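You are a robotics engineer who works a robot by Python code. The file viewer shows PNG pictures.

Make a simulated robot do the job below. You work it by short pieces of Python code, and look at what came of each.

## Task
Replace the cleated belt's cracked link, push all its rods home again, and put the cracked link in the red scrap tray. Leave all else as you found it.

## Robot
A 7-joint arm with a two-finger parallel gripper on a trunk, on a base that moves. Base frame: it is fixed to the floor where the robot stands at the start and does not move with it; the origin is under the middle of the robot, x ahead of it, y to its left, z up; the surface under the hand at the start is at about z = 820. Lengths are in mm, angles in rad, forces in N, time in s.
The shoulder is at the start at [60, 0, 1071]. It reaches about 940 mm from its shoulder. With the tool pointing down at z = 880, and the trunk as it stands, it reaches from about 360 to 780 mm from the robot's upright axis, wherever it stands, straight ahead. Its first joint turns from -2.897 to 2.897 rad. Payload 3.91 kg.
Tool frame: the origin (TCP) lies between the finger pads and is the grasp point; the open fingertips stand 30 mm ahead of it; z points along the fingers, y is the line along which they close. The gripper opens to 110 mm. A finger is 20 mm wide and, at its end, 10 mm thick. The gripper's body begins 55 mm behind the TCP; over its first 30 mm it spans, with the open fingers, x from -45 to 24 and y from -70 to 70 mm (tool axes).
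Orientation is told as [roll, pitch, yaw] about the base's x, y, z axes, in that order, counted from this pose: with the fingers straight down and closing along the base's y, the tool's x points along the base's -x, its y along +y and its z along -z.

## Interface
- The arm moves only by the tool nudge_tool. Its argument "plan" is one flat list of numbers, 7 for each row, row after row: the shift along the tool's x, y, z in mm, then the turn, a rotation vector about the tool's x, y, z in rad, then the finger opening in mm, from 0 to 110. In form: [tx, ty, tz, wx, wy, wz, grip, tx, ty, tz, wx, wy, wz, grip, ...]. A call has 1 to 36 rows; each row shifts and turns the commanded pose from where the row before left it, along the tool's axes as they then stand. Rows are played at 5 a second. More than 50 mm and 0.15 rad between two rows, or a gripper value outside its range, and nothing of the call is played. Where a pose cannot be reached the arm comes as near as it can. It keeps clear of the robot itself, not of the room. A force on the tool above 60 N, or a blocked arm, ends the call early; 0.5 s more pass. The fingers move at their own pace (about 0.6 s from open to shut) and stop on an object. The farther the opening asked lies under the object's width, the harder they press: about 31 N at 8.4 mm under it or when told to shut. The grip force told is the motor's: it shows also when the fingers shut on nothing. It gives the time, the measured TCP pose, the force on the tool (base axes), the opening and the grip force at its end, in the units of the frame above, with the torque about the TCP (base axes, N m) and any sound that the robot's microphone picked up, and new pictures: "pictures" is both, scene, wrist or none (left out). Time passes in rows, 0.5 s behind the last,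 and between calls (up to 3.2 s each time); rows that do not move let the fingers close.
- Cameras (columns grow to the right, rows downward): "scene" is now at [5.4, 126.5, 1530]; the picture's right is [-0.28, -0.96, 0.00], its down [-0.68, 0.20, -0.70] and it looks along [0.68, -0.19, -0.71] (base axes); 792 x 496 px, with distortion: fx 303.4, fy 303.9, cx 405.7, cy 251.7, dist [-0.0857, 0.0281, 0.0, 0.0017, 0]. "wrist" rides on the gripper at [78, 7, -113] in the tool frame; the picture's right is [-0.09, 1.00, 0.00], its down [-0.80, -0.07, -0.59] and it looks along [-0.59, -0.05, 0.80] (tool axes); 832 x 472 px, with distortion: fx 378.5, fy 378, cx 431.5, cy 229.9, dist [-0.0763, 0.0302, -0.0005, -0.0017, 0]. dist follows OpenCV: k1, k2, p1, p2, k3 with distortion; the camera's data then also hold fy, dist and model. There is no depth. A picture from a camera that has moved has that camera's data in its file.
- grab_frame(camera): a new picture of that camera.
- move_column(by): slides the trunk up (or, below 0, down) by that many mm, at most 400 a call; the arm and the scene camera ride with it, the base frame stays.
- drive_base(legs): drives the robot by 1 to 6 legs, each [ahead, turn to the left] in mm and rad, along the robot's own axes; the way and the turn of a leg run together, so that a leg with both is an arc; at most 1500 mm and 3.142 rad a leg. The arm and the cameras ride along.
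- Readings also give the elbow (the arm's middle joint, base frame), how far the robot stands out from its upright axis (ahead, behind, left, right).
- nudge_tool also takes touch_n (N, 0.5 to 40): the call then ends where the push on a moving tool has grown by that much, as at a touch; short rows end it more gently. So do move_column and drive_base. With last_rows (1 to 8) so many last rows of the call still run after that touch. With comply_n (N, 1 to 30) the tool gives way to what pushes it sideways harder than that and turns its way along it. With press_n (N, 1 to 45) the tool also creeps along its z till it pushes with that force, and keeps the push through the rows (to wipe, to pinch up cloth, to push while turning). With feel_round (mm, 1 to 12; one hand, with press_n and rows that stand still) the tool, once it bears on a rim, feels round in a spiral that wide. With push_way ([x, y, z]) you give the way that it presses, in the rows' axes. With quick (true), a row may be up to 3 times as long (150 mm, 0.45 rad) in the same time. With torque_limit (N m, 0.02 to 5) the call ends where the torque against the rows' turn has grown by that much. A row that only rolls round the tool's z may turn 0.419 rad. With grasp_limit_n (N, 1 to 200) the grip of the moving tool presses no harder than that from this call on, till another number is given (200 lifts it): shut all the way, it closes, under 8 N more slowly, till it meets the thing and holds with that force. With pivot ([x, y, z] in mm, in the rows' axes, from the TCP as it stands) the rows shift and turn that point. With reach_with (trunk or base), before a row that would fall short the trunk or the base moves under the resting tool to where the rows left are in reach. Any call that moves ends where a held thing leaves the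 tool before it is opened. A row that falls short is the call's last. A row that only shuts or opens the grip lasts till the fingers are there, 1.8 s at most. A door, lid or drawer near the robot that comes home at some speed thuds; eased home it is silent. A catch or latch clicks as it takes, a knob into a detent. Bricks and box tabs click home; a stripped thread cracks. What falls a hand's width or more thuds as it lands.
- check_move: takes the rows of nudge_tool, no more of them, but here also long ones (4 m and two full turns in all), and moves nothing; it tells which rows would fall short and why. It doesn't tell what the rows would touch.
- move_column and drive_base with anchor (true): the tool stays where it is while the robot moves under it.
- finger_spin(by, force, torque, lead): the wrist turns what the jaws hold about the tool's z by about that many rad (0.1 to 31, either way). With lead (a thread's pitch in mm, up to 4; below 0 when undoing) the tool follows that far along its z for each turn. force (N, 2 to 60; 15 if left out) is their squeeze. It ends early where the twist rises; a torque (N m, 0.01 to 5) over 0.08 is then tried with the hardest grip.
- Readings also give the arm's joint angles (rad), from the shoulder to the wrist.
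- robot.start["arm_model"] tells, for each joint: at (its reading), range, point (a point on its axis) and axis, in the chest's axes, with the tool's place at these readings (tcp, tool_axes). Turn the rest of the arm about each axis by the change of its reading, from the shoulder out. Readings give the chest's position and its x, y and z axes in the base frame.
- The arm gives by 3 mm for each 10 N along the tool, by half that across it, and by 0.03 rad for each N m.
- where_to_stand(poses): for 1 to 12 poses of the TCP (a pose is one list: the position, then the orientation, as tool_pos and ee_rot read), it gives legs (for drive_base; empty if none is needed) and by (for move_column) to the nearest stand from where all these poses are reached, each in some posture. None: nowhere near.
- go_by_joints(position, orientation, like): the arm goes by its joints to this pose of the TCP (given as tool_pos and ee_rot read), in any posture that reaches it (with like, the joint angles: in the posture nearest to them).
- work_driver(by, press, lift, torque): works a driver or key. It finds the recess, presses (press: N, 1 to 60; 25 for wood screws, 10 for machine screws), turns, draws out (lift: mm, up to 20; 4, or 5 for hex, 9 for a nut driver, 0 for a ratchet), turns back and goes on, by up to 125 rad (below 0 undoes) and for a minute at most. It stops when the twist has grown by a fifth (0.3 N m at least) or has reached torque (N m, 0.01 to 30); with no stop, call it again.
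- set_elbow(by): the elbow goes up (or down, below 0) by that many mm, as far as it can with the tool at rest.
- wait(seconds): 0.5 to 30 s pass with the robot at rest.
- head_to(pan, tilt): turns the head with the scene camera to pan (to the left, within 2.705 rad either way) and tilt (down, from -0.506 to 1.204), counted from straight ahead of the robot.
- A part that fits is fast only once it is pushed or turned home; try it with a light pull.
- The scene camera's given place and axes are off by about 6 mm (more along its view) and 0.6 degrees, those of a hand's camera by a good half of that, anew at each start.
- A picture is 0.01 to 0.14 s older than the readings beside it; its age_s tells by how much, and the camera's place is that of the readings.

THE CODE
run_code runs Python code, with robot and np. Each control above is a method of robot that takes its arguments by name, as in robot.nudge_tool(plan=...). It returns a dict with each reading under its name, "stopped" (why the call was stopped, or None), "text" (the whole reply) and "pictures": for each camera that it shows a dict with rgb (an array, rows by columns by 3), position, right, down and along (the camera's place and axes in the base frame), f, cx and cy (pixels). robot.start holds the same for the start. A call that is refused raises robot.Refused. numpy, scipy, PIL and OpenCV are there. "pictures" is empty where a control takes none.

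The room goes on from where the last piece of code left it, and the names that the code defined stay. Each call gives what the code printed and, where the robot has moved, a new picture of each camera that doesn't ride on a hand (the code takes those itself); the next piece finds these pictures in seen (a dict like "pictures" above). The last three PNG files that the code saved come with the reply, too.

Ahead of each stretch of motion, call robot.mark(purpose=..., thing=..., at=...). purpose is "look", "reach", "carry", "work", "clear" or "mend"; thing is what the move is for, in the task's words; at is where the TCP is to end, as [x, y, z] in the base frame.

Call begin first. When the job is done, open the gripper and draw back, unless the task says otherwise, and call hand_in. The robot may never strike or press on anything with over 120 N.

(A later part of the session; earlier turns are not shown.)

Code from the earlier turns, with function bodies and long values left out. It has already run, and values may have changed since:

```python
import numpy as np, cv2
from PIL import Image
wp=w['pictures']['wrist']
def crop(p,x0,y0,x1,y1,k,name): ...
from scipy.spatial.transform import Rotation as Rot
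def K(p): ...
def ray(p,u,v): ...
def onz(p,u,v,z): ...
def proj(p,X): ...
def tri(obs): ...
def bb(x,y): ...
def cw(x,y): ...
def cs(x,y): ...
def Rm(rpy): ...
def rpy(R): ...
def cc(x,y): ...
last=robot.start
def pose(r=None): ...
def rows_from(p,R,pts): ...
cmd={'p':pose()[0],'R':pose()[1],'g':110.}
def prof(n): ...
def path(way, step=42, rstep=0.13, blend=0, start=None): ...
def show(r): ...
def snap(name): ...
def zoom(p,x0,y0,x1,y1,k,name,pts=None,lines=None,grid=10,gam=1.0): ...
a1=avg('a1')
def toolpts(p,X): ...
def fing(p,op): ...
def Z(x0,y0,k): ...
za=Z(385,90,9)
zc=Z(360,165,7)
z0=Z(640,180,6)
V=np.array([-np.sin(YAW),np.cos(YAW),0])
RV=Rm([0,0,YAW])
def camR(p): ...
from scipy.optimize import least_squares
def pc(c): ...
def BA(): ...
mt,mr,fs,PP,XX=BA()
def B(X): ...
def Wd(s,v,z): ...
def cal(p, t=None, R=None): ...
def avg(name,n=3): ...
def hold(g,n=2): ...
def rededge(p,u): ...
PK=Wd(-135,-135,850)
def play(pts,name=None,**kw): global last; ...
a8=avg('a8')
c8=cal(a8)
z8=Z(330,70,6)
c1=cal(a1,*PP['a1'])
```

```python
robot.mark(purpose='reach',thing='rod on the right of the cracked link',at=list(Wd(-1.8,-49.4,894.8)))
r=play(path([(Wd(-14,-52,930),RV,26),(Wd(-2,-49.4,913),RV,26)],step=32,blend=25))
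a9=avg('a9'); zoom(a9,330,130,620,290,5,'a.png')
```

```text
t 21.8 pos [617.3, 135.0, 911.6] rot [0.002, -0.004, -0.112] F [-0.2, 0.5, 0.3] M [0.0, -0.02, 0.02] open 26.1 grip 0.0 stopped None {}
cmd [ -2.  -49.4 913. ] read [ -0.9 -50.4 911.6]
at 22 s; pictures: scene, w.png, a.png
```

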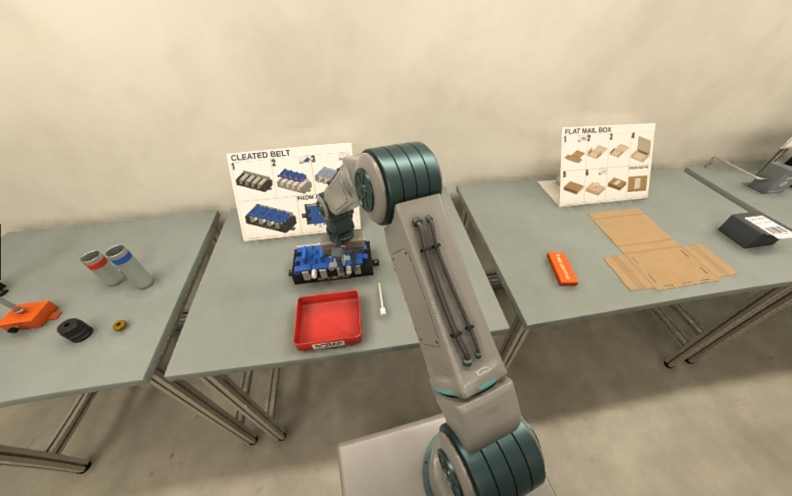

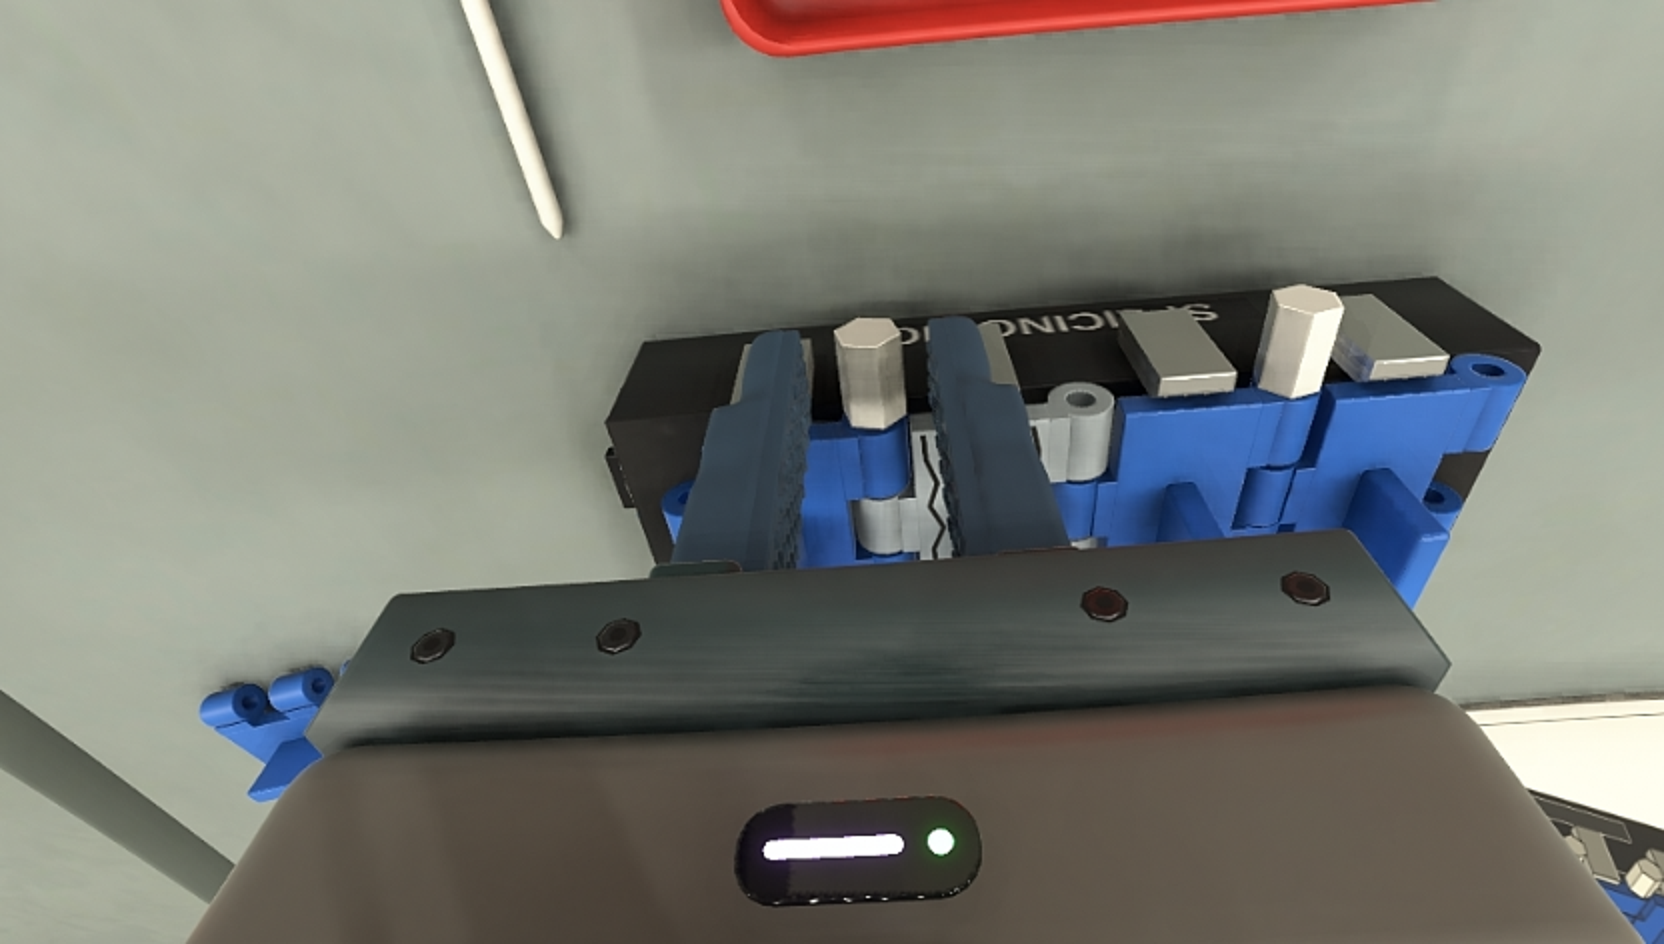

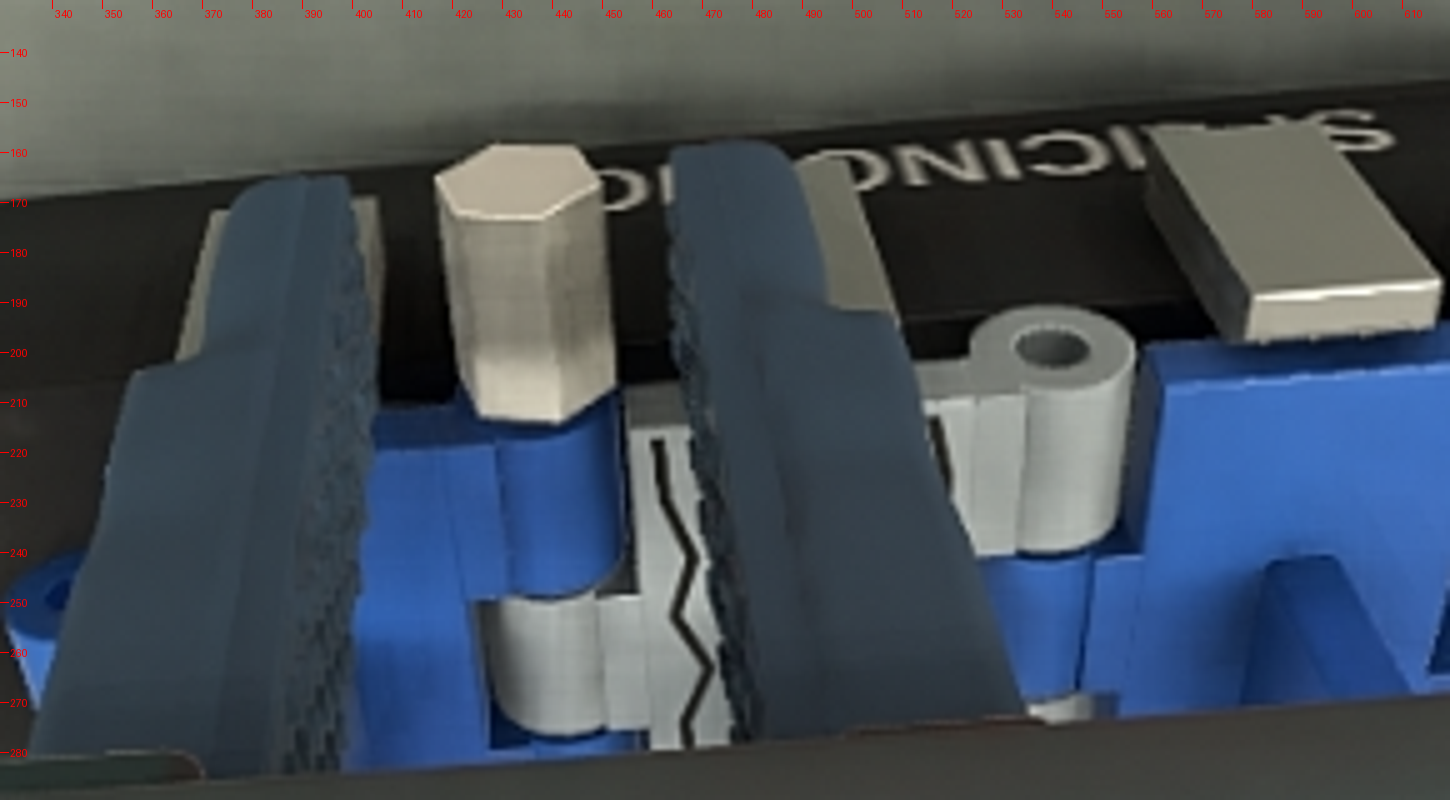

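```python
def pnp(p,obs,sig=0.4):
    # TCP pose from known points, with the readings as a prior
    c=cal(p); t0,R0_=c['tcp']; X=np.array([o[0] for o in obs]); uv=np.array([o[1] for o in obs])
    def f(x):
        t=t0+x[:3]; R=Rot.from_rotvec(x[3:]).as_matrix()@R0_
        return np.r_[(pc((X-(t+R@mt))@(R@mr))-uv).ravel()/sig,x[:3]/1.0,x[3:]/0.003]
    s=least_squares(f,np.zeros(6),loss='soft_l1',f_scale=2,x_scale=[1,1,1,.003,.003,.003]); x=s.x
    print('pnp shift',x.round(4),'res',(s.fun[:-6]*sig).round(1))
    return cal(p,t0+x[:3],Rot.from_rotvec(x[3:]).as_matrix()@R0_)
zw=Z(0,0,2); z9=Z(330,130,5)
c9=pnp(a9,[(XX['bFRb'],zw(644,342)),(XX['bFRt'],zw(606,421)),(XX['bFLb'],zw(1438,277)),(XX['bFLt'],zw(1541,349)),(XX['p1tL'],zw(1448,357)),(XX['bore1'],zw(1488,370)),(XX['p4bR'],z9(211,211)),(XX['l2'],z9(1163,384)),(XX['h1'],zw(1306,299))])
print('tcp',B(c9['tcp'][0]).round(2),'tip',B(toolpts(c9,[0,0,30])).round(2),'head3',B(onz(c9,*z9(519,182),870.4)).round(2),'bore2',B(onz(c9,*z9(1052,348),870.4)).round(2),B(onz(c9,*z9(1016,348),870.4))-B(onz(c9,*z9(1089,348),870.4)))
```

```text
pnp shift [ 0.015  0.381  0.372 -0.004  0.001 -0.003] res [ 0.3 -0.6 -0.5  0.3 -0.2  0.4 -0.  -0.1  0.2 -0.9 -0.4 -0.3  0.1 -0.1
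 -0.   0.9  0.6  0.3]
tcp [ -1.48 -49.43 912.6 ] tip [[ -1.41 -49.52 882.6 ]] head3 [ -3.11 -49.19 870.4 ] bore2 [ 19.61   1.7  870.4 ] [-0.639 -7.285  0.   ]
at 22 s; pictures: none, as the robot has not moved
```

```python
G3=Wd(-2,-49.2,895)
r=play(path([(G3,RV,24)],step=7),touch_n=6)
if not r['stopped']:
    robot.mark(purpose='work',thing='rod on the right of the cracked link',at=list(Wd(-82,-49.2,895)))
    r=play(hold(0,3))
    a10=avg('a10')
    if 10<r['opening']<17 and np.linalg.norm(r['contact_force'])<8:
        r=play(path([(Wd(-82,-49.2,895.6),RV,0)],step=11))
a11=avg('a11'); zoom(a11,330,130,540,290,6,'a.png'); zoom(a10,330,130,540,290,6,'b.png')
```

```text
t 23.0 pos [618.7, 135.9, 895.0] rot [0.002, -0.004, -0.112] F [0.2, 0.5, -0.3] M [0.02, -0.02, -0.01] open 24.1 grip 0.0 stopped None {}
cmd [ -2.  -49.2 895. ] read [  0.4 -49.4 895. ]
t 24.0 pos [618.7, 135.9, 895.0] rot [0.0, -0.004, -0.113] F [-0.2, -0.4, 0.0] M [-0.01, -0.01, -0.03] open 14.5 grip 31.2 stopped None {}
cmd [ -2.  -49.2 895. ] read [  0.4 -49.4 895. ]
t 26.4 pos [538.2, 144.4, 895.8] rot [0.0, -0.004, -0.113] F [0.3, -1.1, 0.1] M [0.01, -0.03, -0.08] open 14.5 grip 31.0 stopped None {}
cmd [-82.  -49.2 895.6] read [-80.6 -50.2 895.8]
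at 26 s; pictures: scene, w.png, a.png, b.png
```

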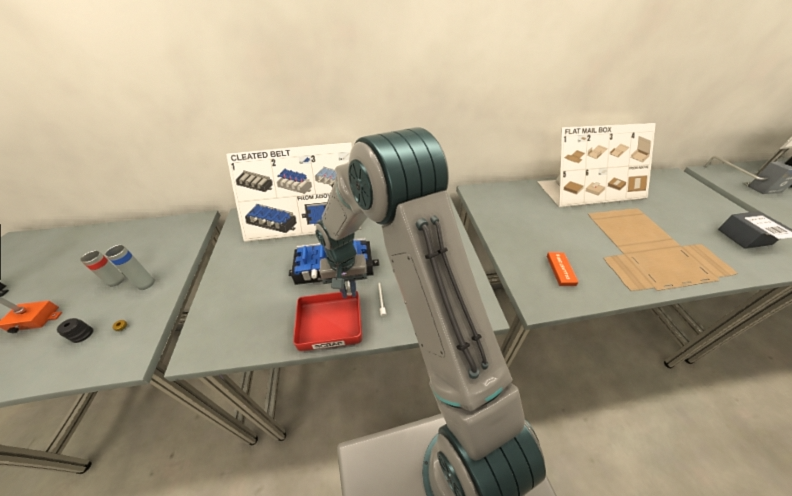

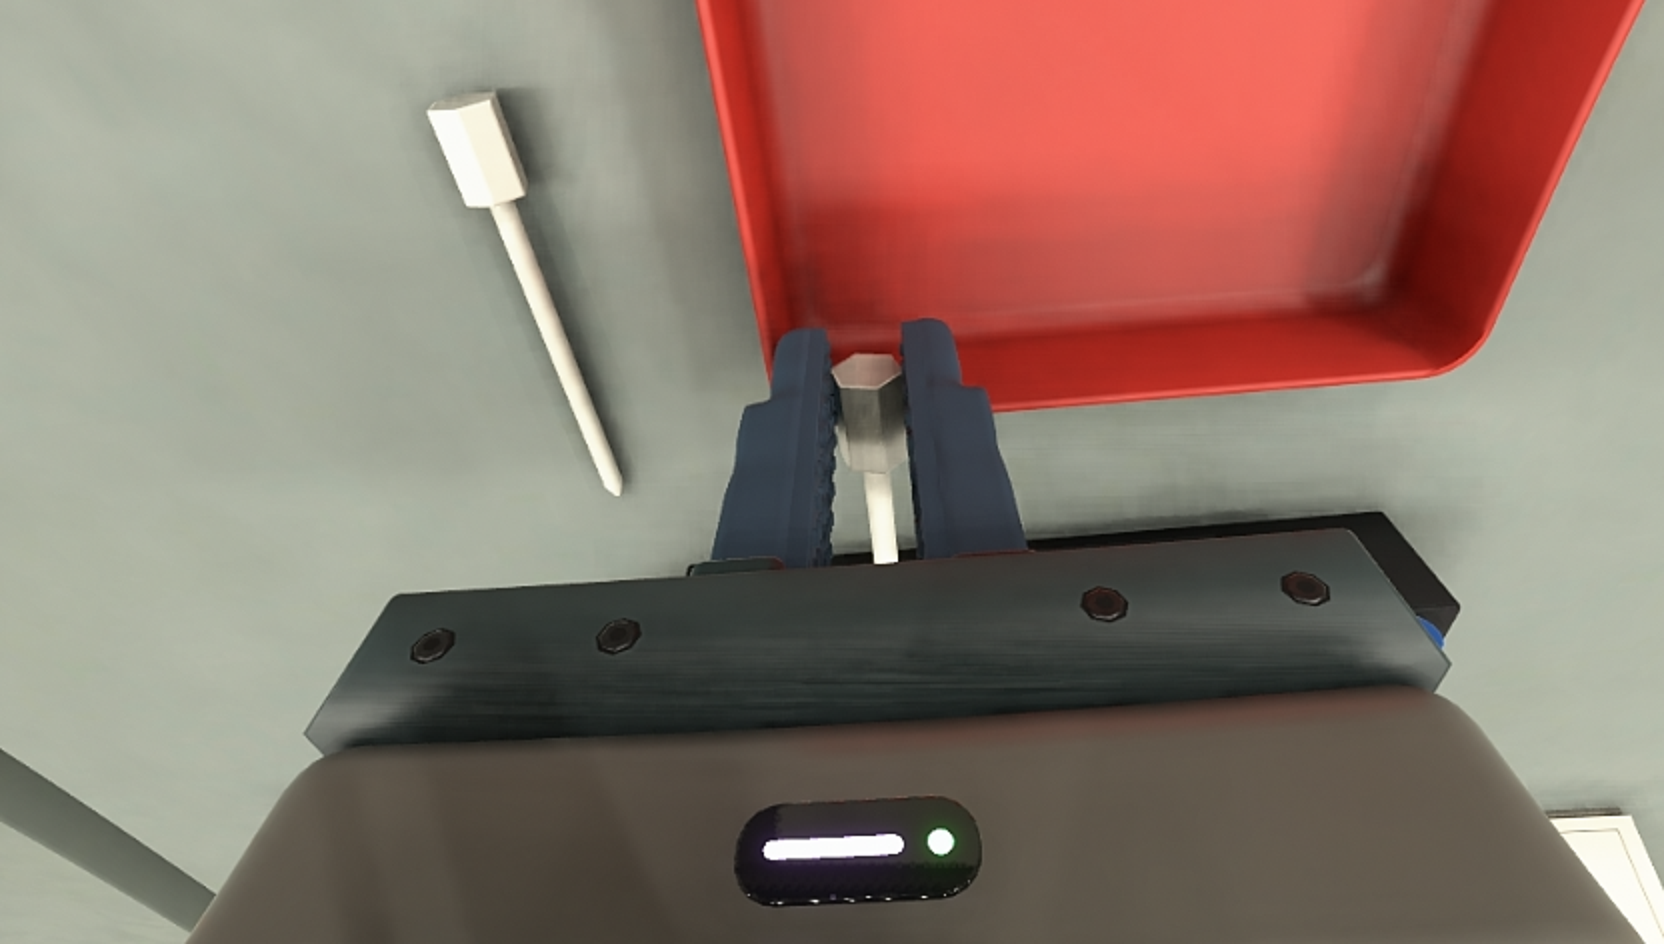

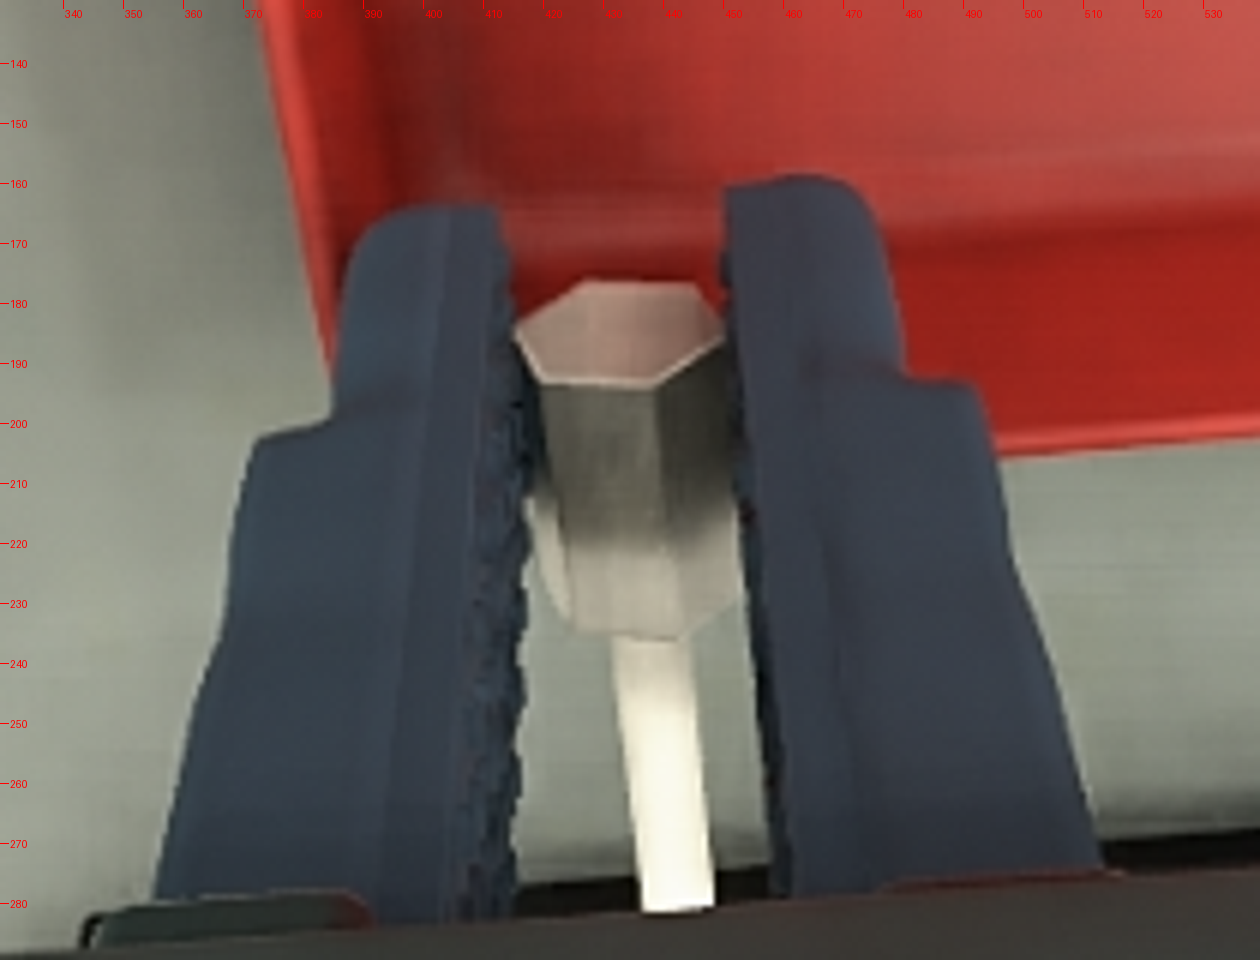

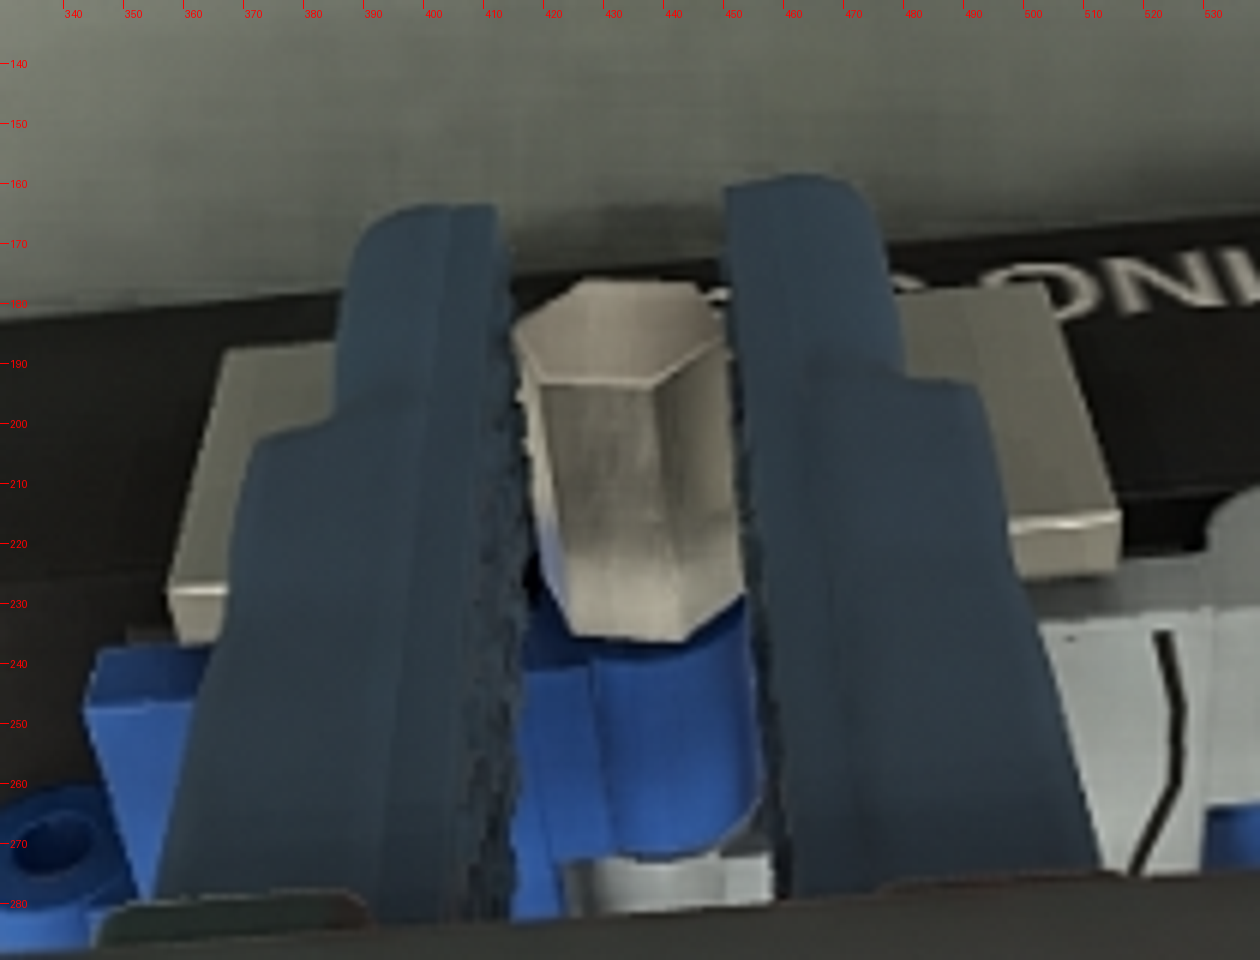

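```python
def about(p,R,c,axis,ang):
    Q=Rot.from_rotvec(np.array(axis)*ang).as_matrix(); return c+Q@(p-c),Q@R
robot.mark(purpose='clear',thing='rod on the right of the cracked link',at=list(Wd(-83,-49.2,890)))
p1,R1=about(cmd['p'],cmd['R'],Wd(26,-49.3,870.4),V,-0.026)
p2,R2=about(cmd['p'],cmd['R'],Wd(26,-49.3,870.4),V,-0.05)
r=play([(p1,R1,0),(p2,R2,0),(p2,R2,0),(p2,R2,28),(p2,R2,28)])
a12=avg('a12'); zoom(a12,330,130,540,290,6,'a.png')
```

```text
t 27.6 pos [536.6, 145.2, 889.5] rot [0.0, -0.052, -0.117] F [0.5, -0.5, 1.8] M [-0.05, 0.0, 0.01] open 28.6 grip 0.2 stopped None {}
cmd [-83.1 -49.2 890.2] read [-82.3 -49.6 889.5]
at 28 s; pictures: scene, w.png, a.png
```

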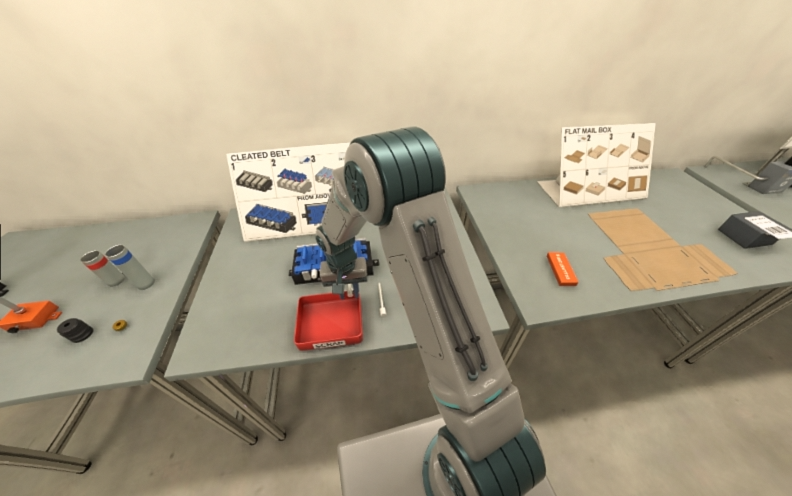

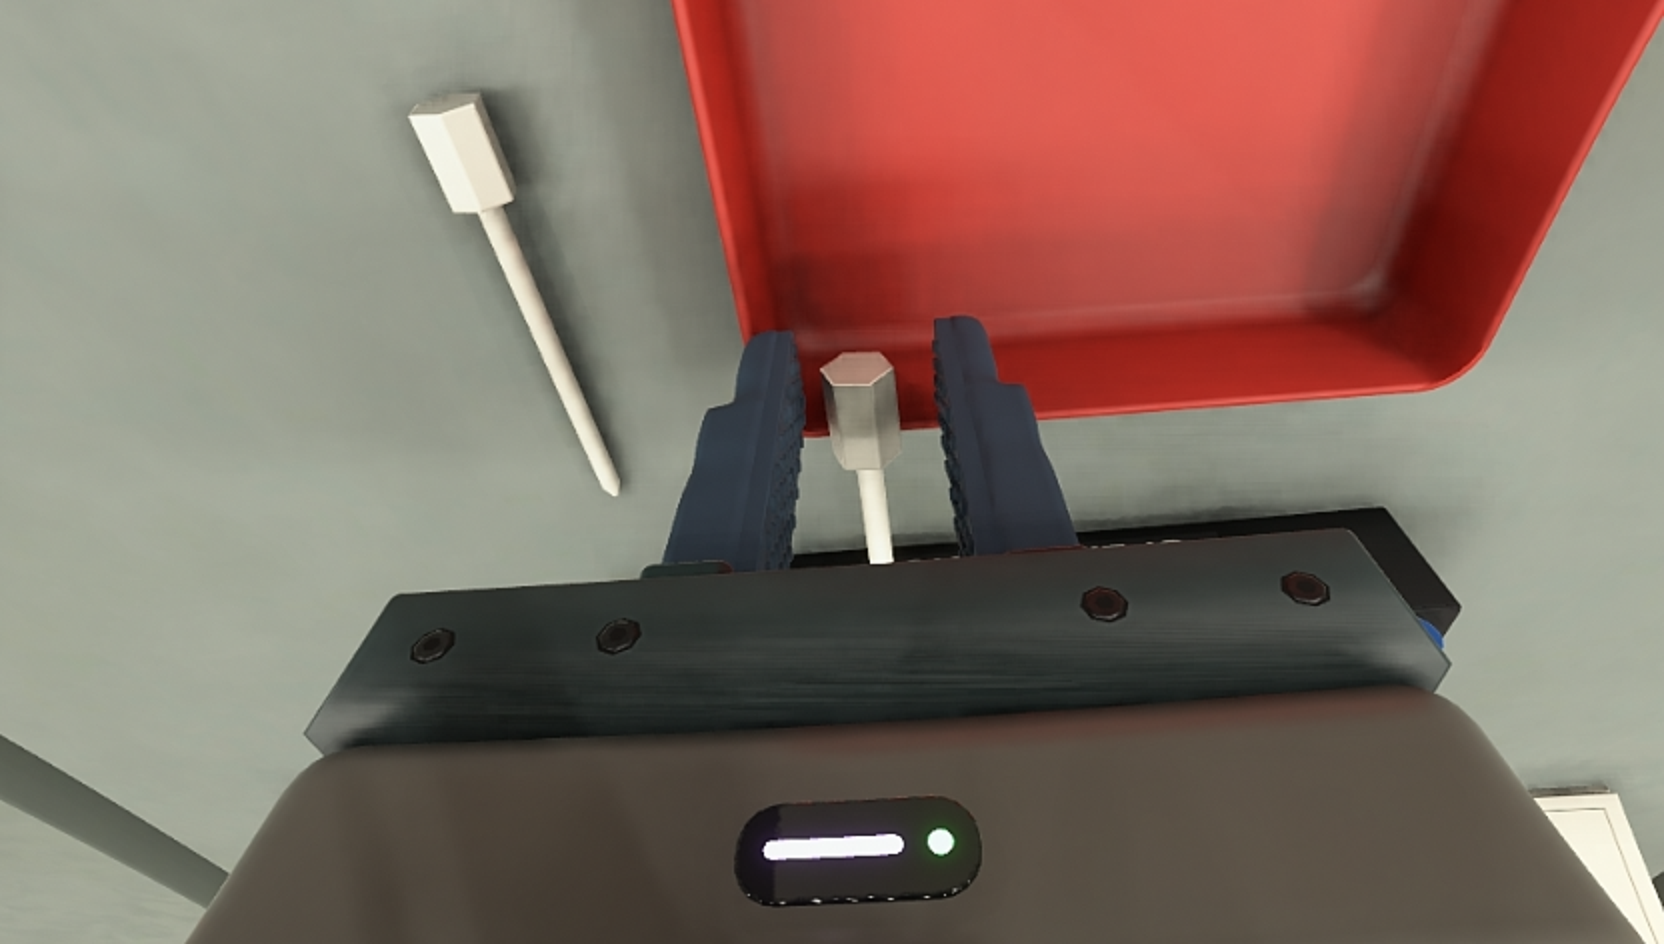

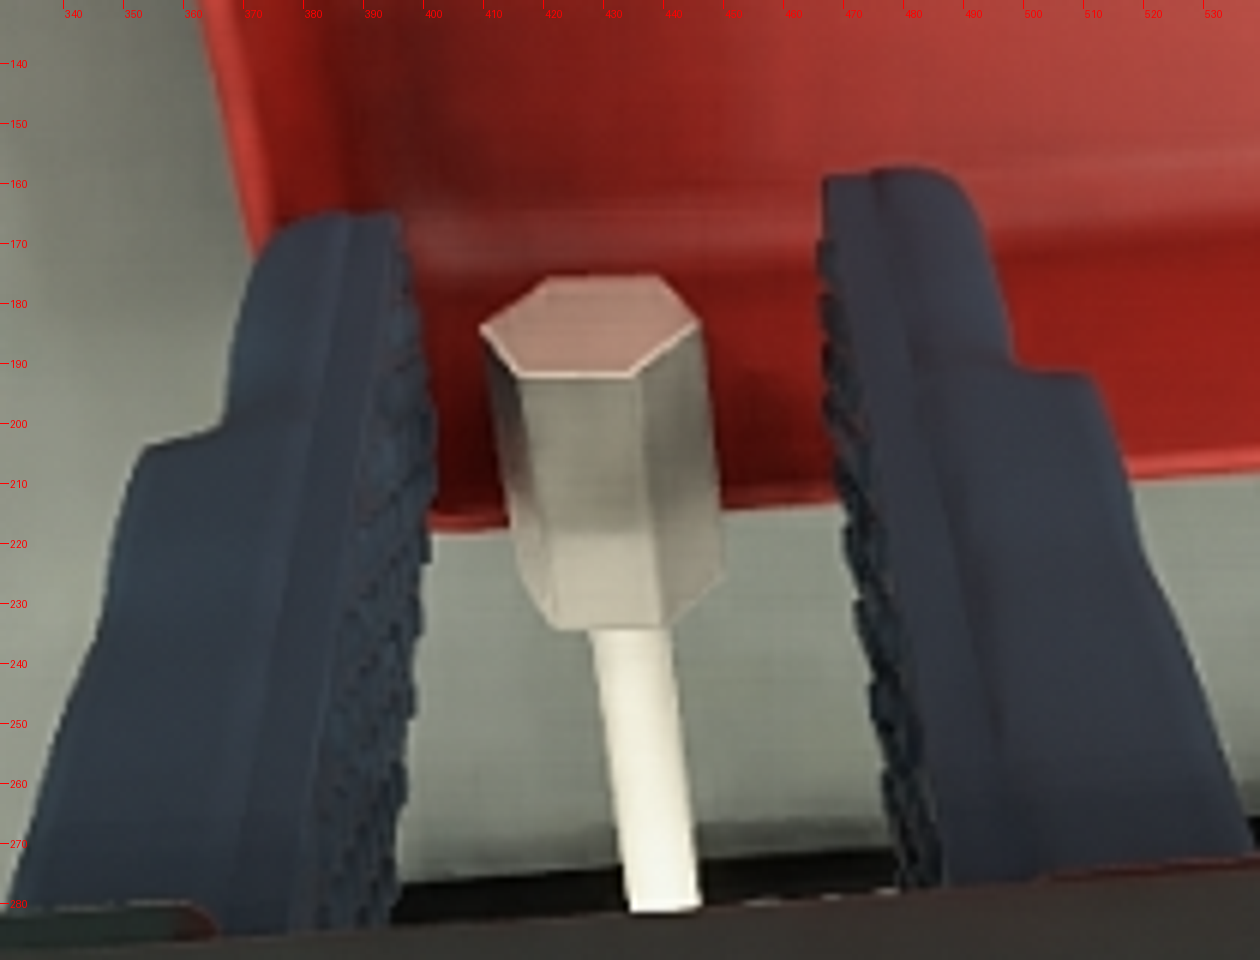

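```python
robot.mark(purpose='reach',thing='cracked link',at=list(Wd(69.5,-23.8,915)))
r=play(path([(Wd(-80,-49,930),RV,28),(Wd(10,-30,955),RV,28),(Wd(69.5,-23.8,945),RV,28)],step=34,blend=25))
a13=avg('a13'); zoom(a13,290,10,590,290,4,'a.png')
```

```text
t 29.7 pos [691.5, 152.7, 945.1] rot [0.0, -0.001, -0.116] F [0.4, -0.8, 0.1] M [-0.01, 0.01, 0.01] open 28.6 grip 0.1 stopped None {}
cmd [ 69.5 -23.8 945. ] read [ 70.8 -24.3 945.1]
at 30 s; pictures: scene, w.png, a.png
```

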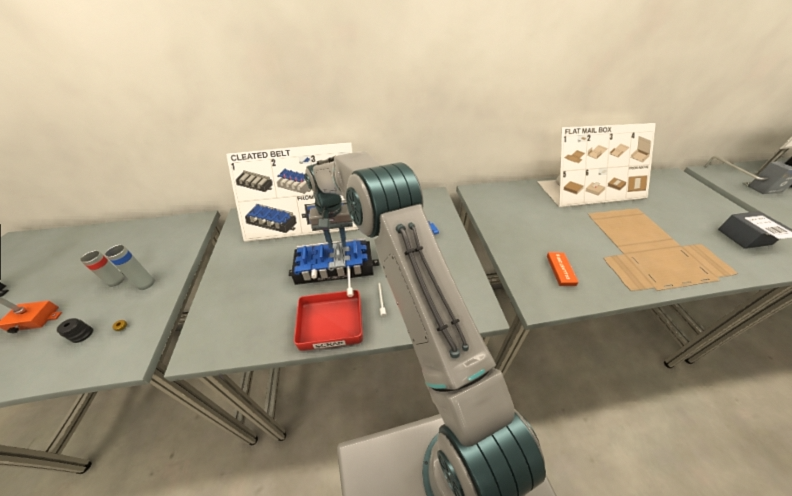

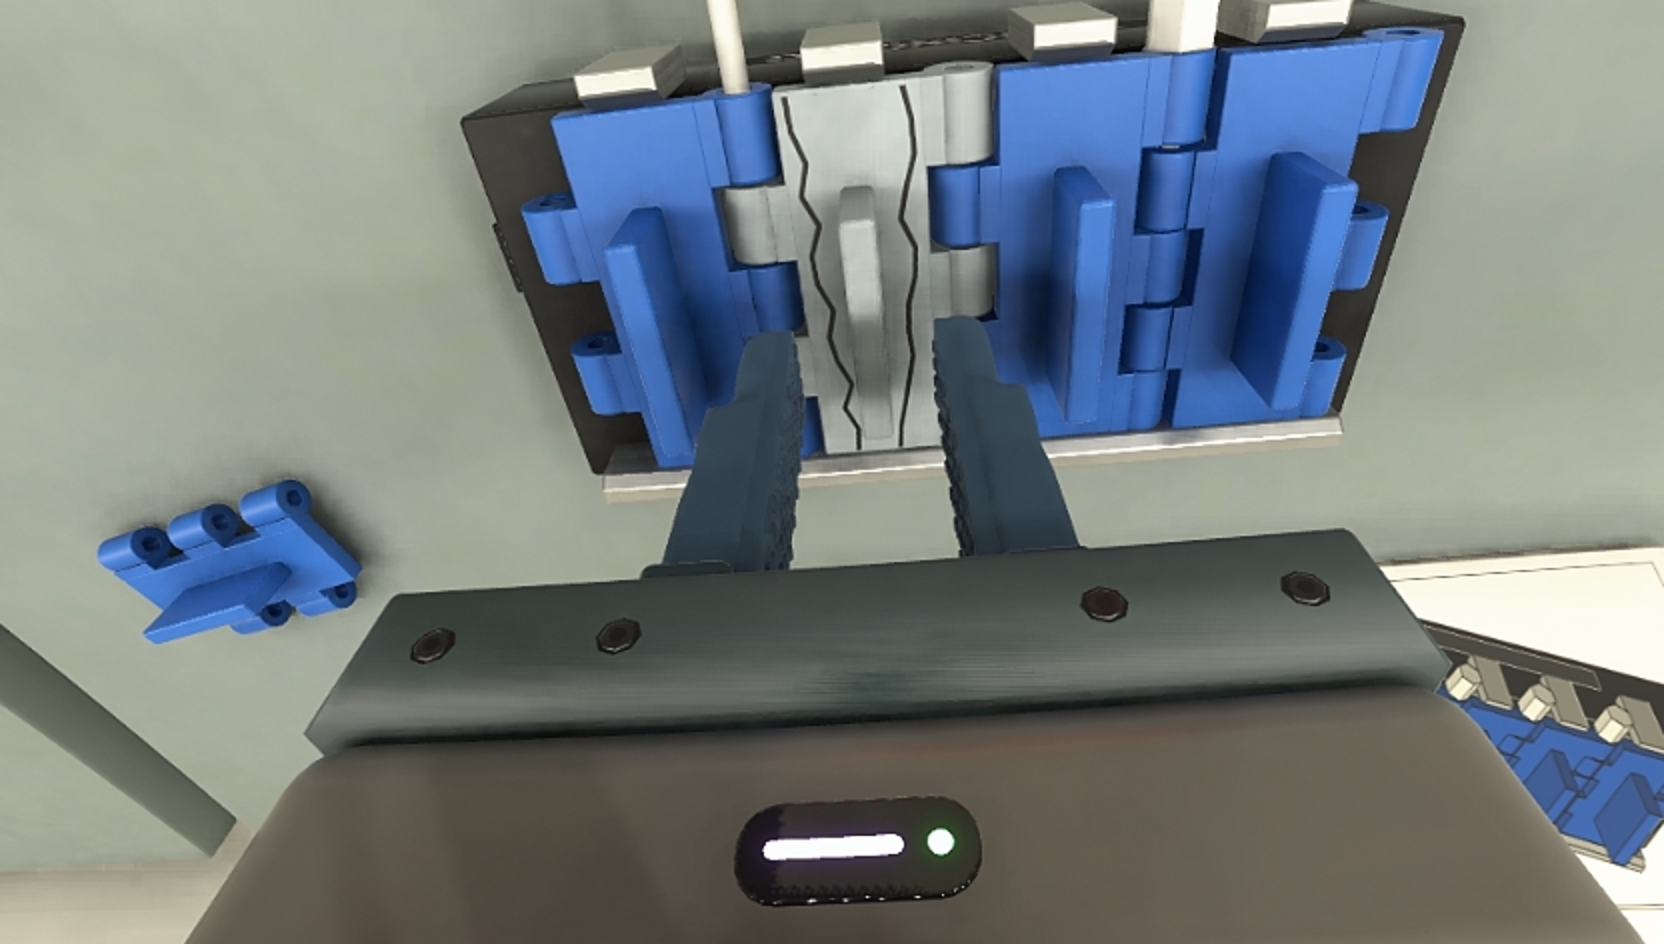

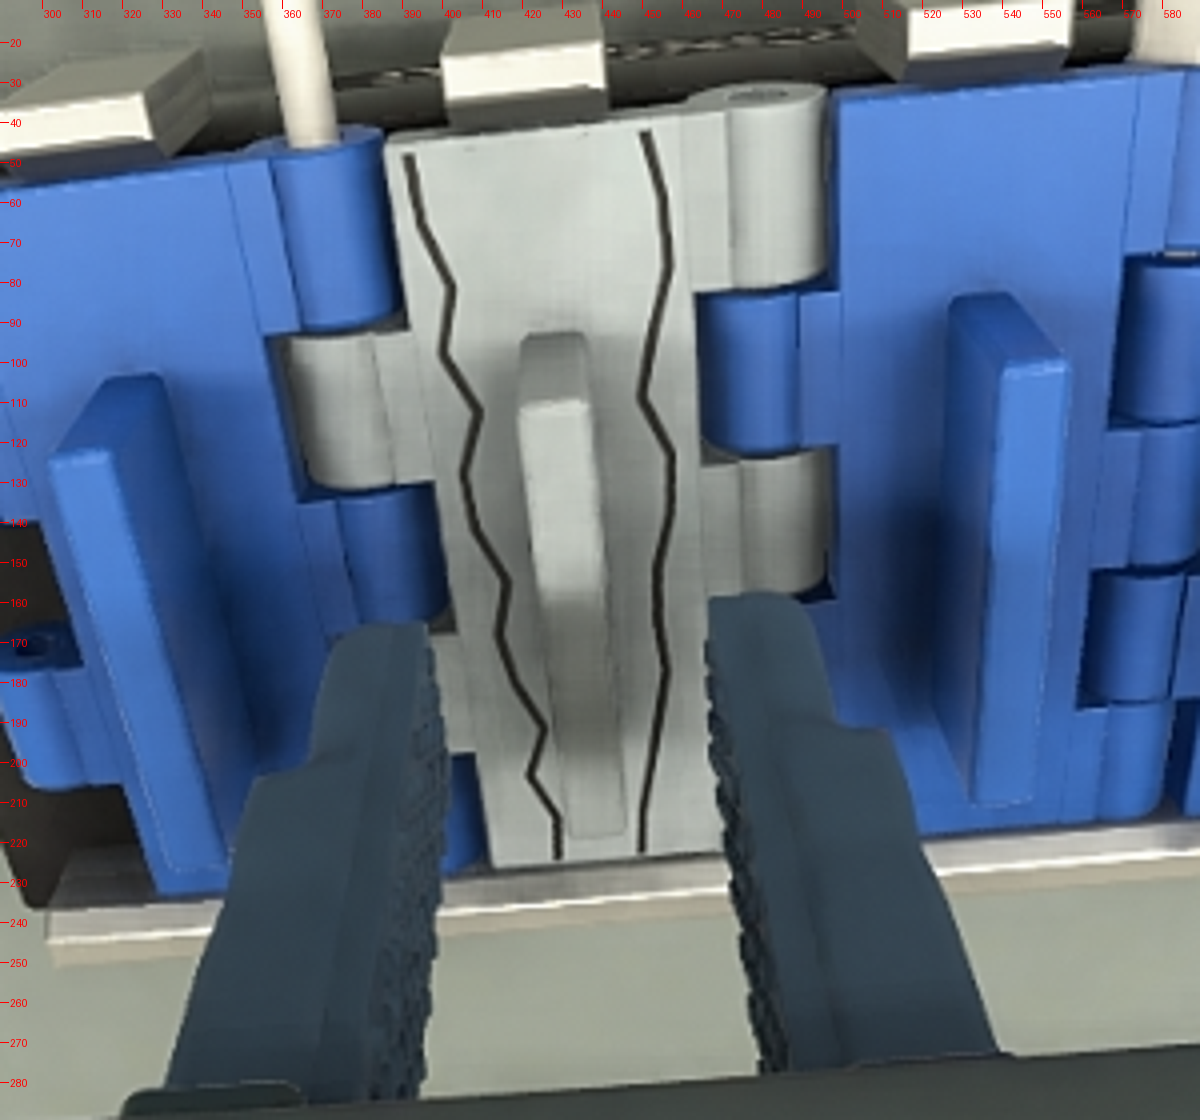

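```python
zoom(a13,40,230,200,335,9,'a.png'); zoom(a13,220,0,400,255,5,'b.png',gam=.7); zoom(a13,560,0,745,230,5,'c.png',gam=.7)
z13=Z(290,10,4); c13=cal(a13)
print(B(c13['tcp'][0]))
for q in ((519,402),(588,398),(569,838),(626,834)): print(B(onz(c13,*z13(*q),904.8)).round(1))
```

```text
[ 70.029 -23.954 945.023]
[ 40.9 -27.  904.8]
[ 41.1 -19.8 904.8]
[ 96.8 -26.9 904.8]
[ 96.8 -19.7 904.8]
at 30 s; pictures: a.png, b.png, c.png
```

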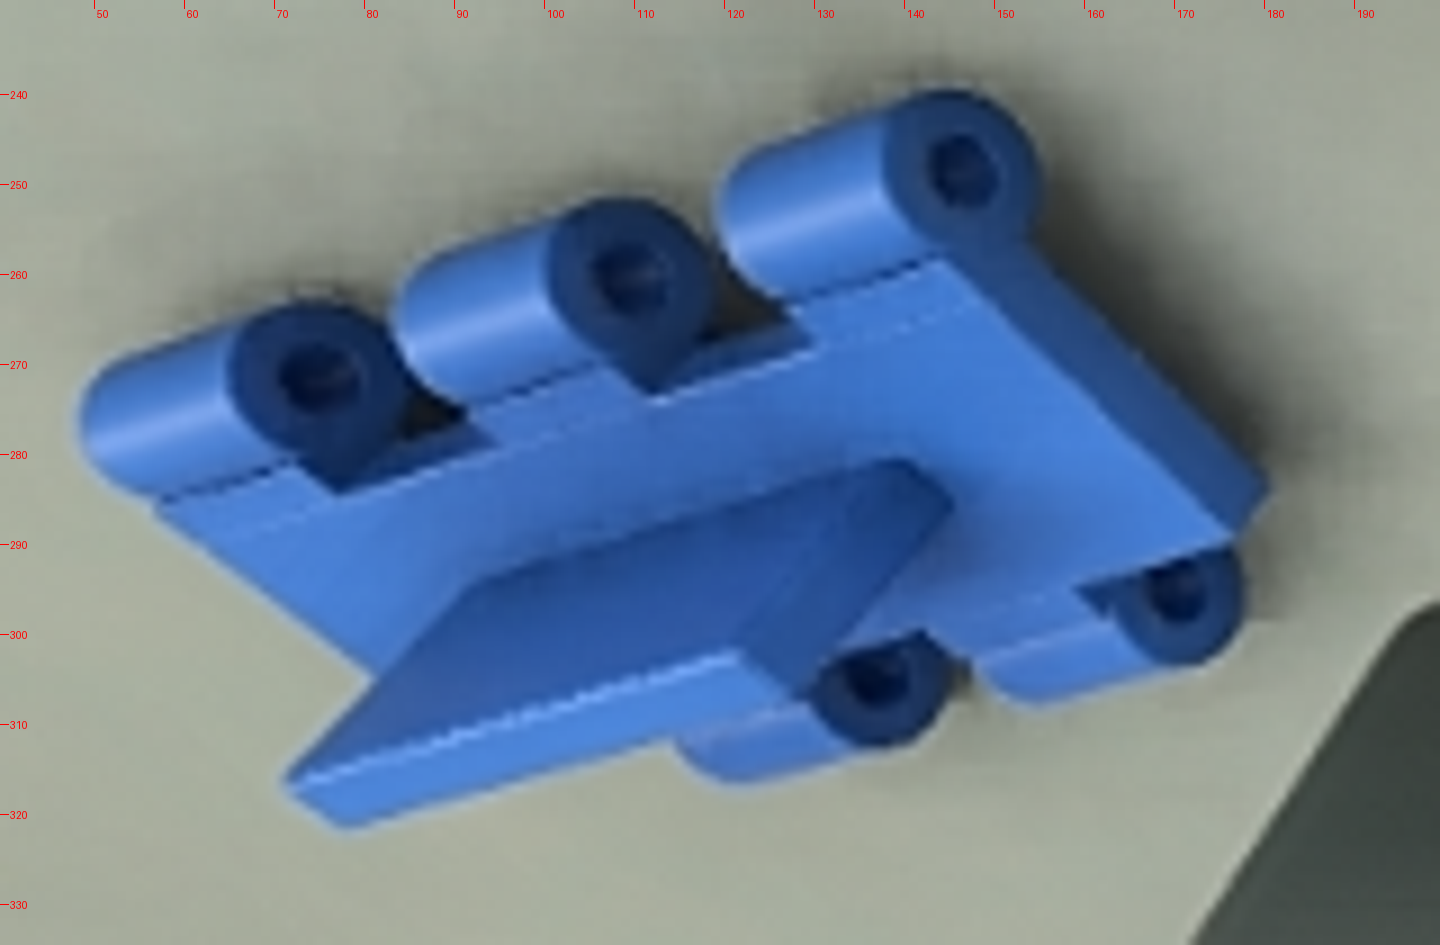

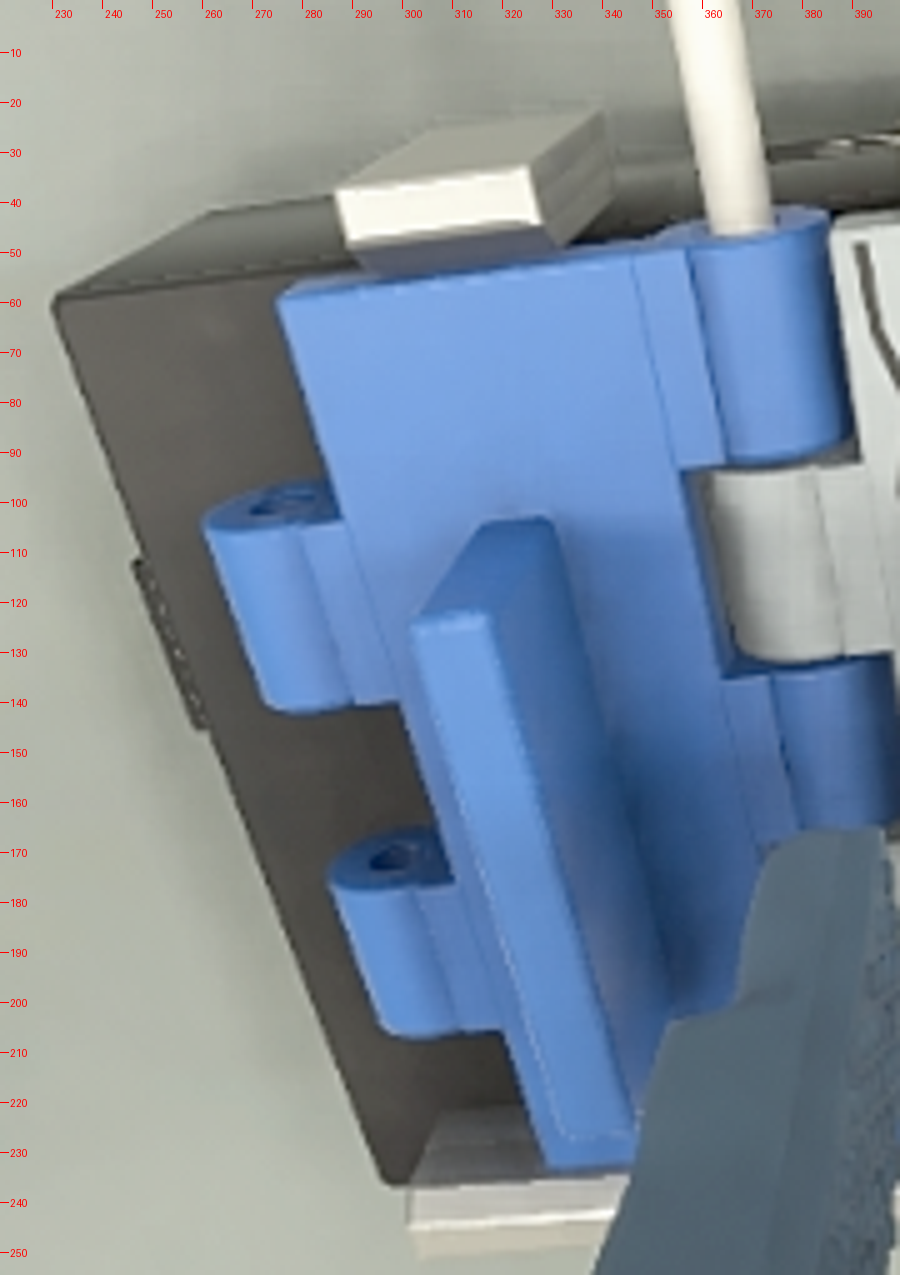

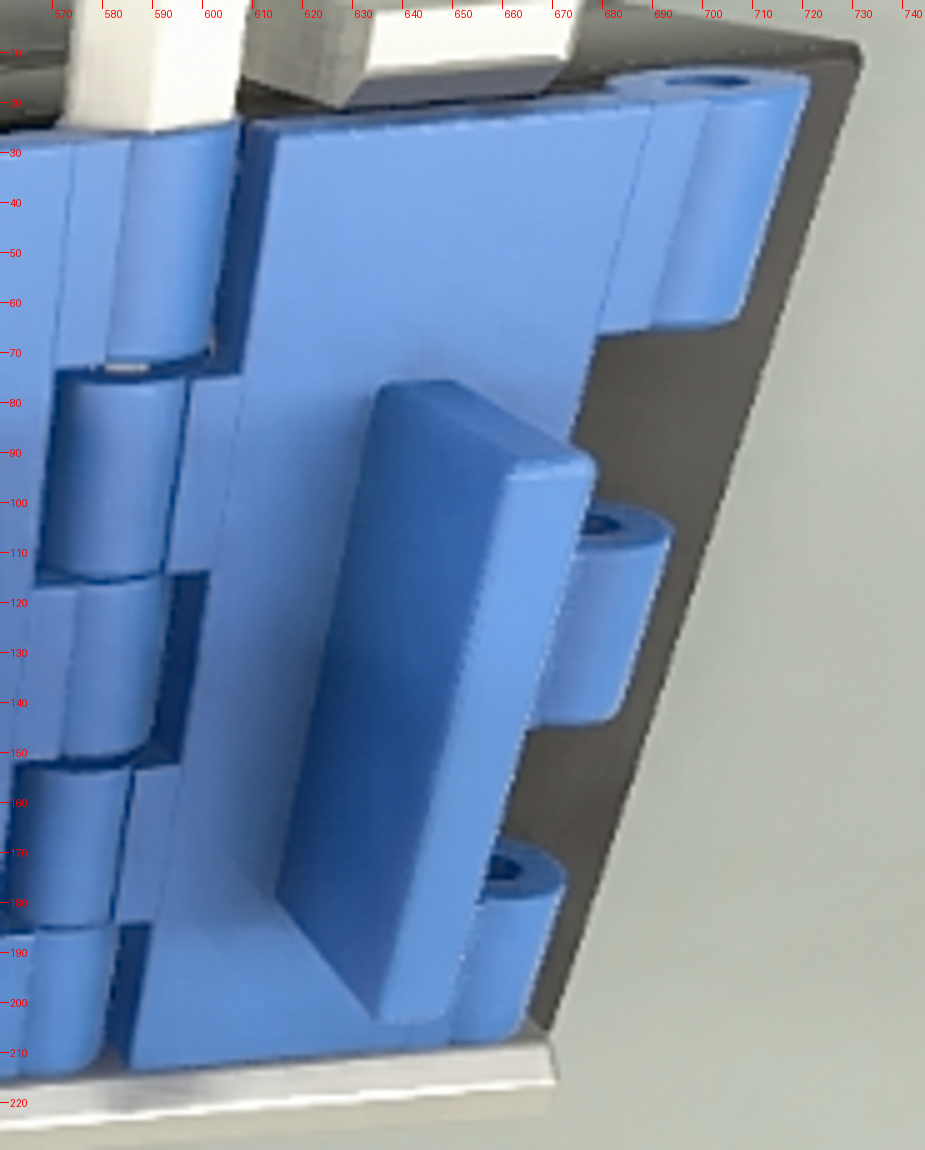

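```python
GL=Wd(68.9,-23.4,914.5)
r=play(path([(GL,RV,22)],step=11)+[(GL,RV,22)])
if np.linalg.norm(r['contact_force'])<4:
    r=play(hold(0,3)); a14=avg('a14'); Image.fromarray(a14['rgb']).resize((1664,944),Image.BICUBIC).save('a.png')
    robot.mark(purpose='carry',thing='cracked link',at=list(Wd(-135,25,857)))
    r=play(path([(Wd(68.9,-23.4,926),RV,0)],step=4),touch_n=5)
a15=avg('a15')
```

```text
t 31.2 pos [690.8, 154.3, 913.4] rot [-0.002, -0.001, -0.116] F [0.4, 0.3, -0.9] M [0.05, 0.01, -0.02] open 21.8 grip 0.1 stopped None {}
cmd [ 68.9 -23.4 914.5] read [ 69.9 -22.8 913.4]
t 32.2 pos [691.1, 154.2, 914.9] rot [-0.002, -0.003, -0.116] F [2.7, -1.1, -0.4] M [-0.05, -0.06, 0.07] open 7.0 grip 30.8 stopped None {}
cmd [ 68.9 -23.4 914.5] read [ 70.2 -22.9 914.9]
t 33.5 pos [690.0, 152.1, 926.3] rot [-0.002, -0.001, -0.116] F [-0.2, -0.1, -0.3] M [0.01, 0.0, -0.02] open 7.0 grip 30.6 stopped None {}
cmd [ 68.9 -23.4 926. ] read [ 69.3 -25.1 926.3]
at 33 s; pictures: scene, a.png, w.png
```

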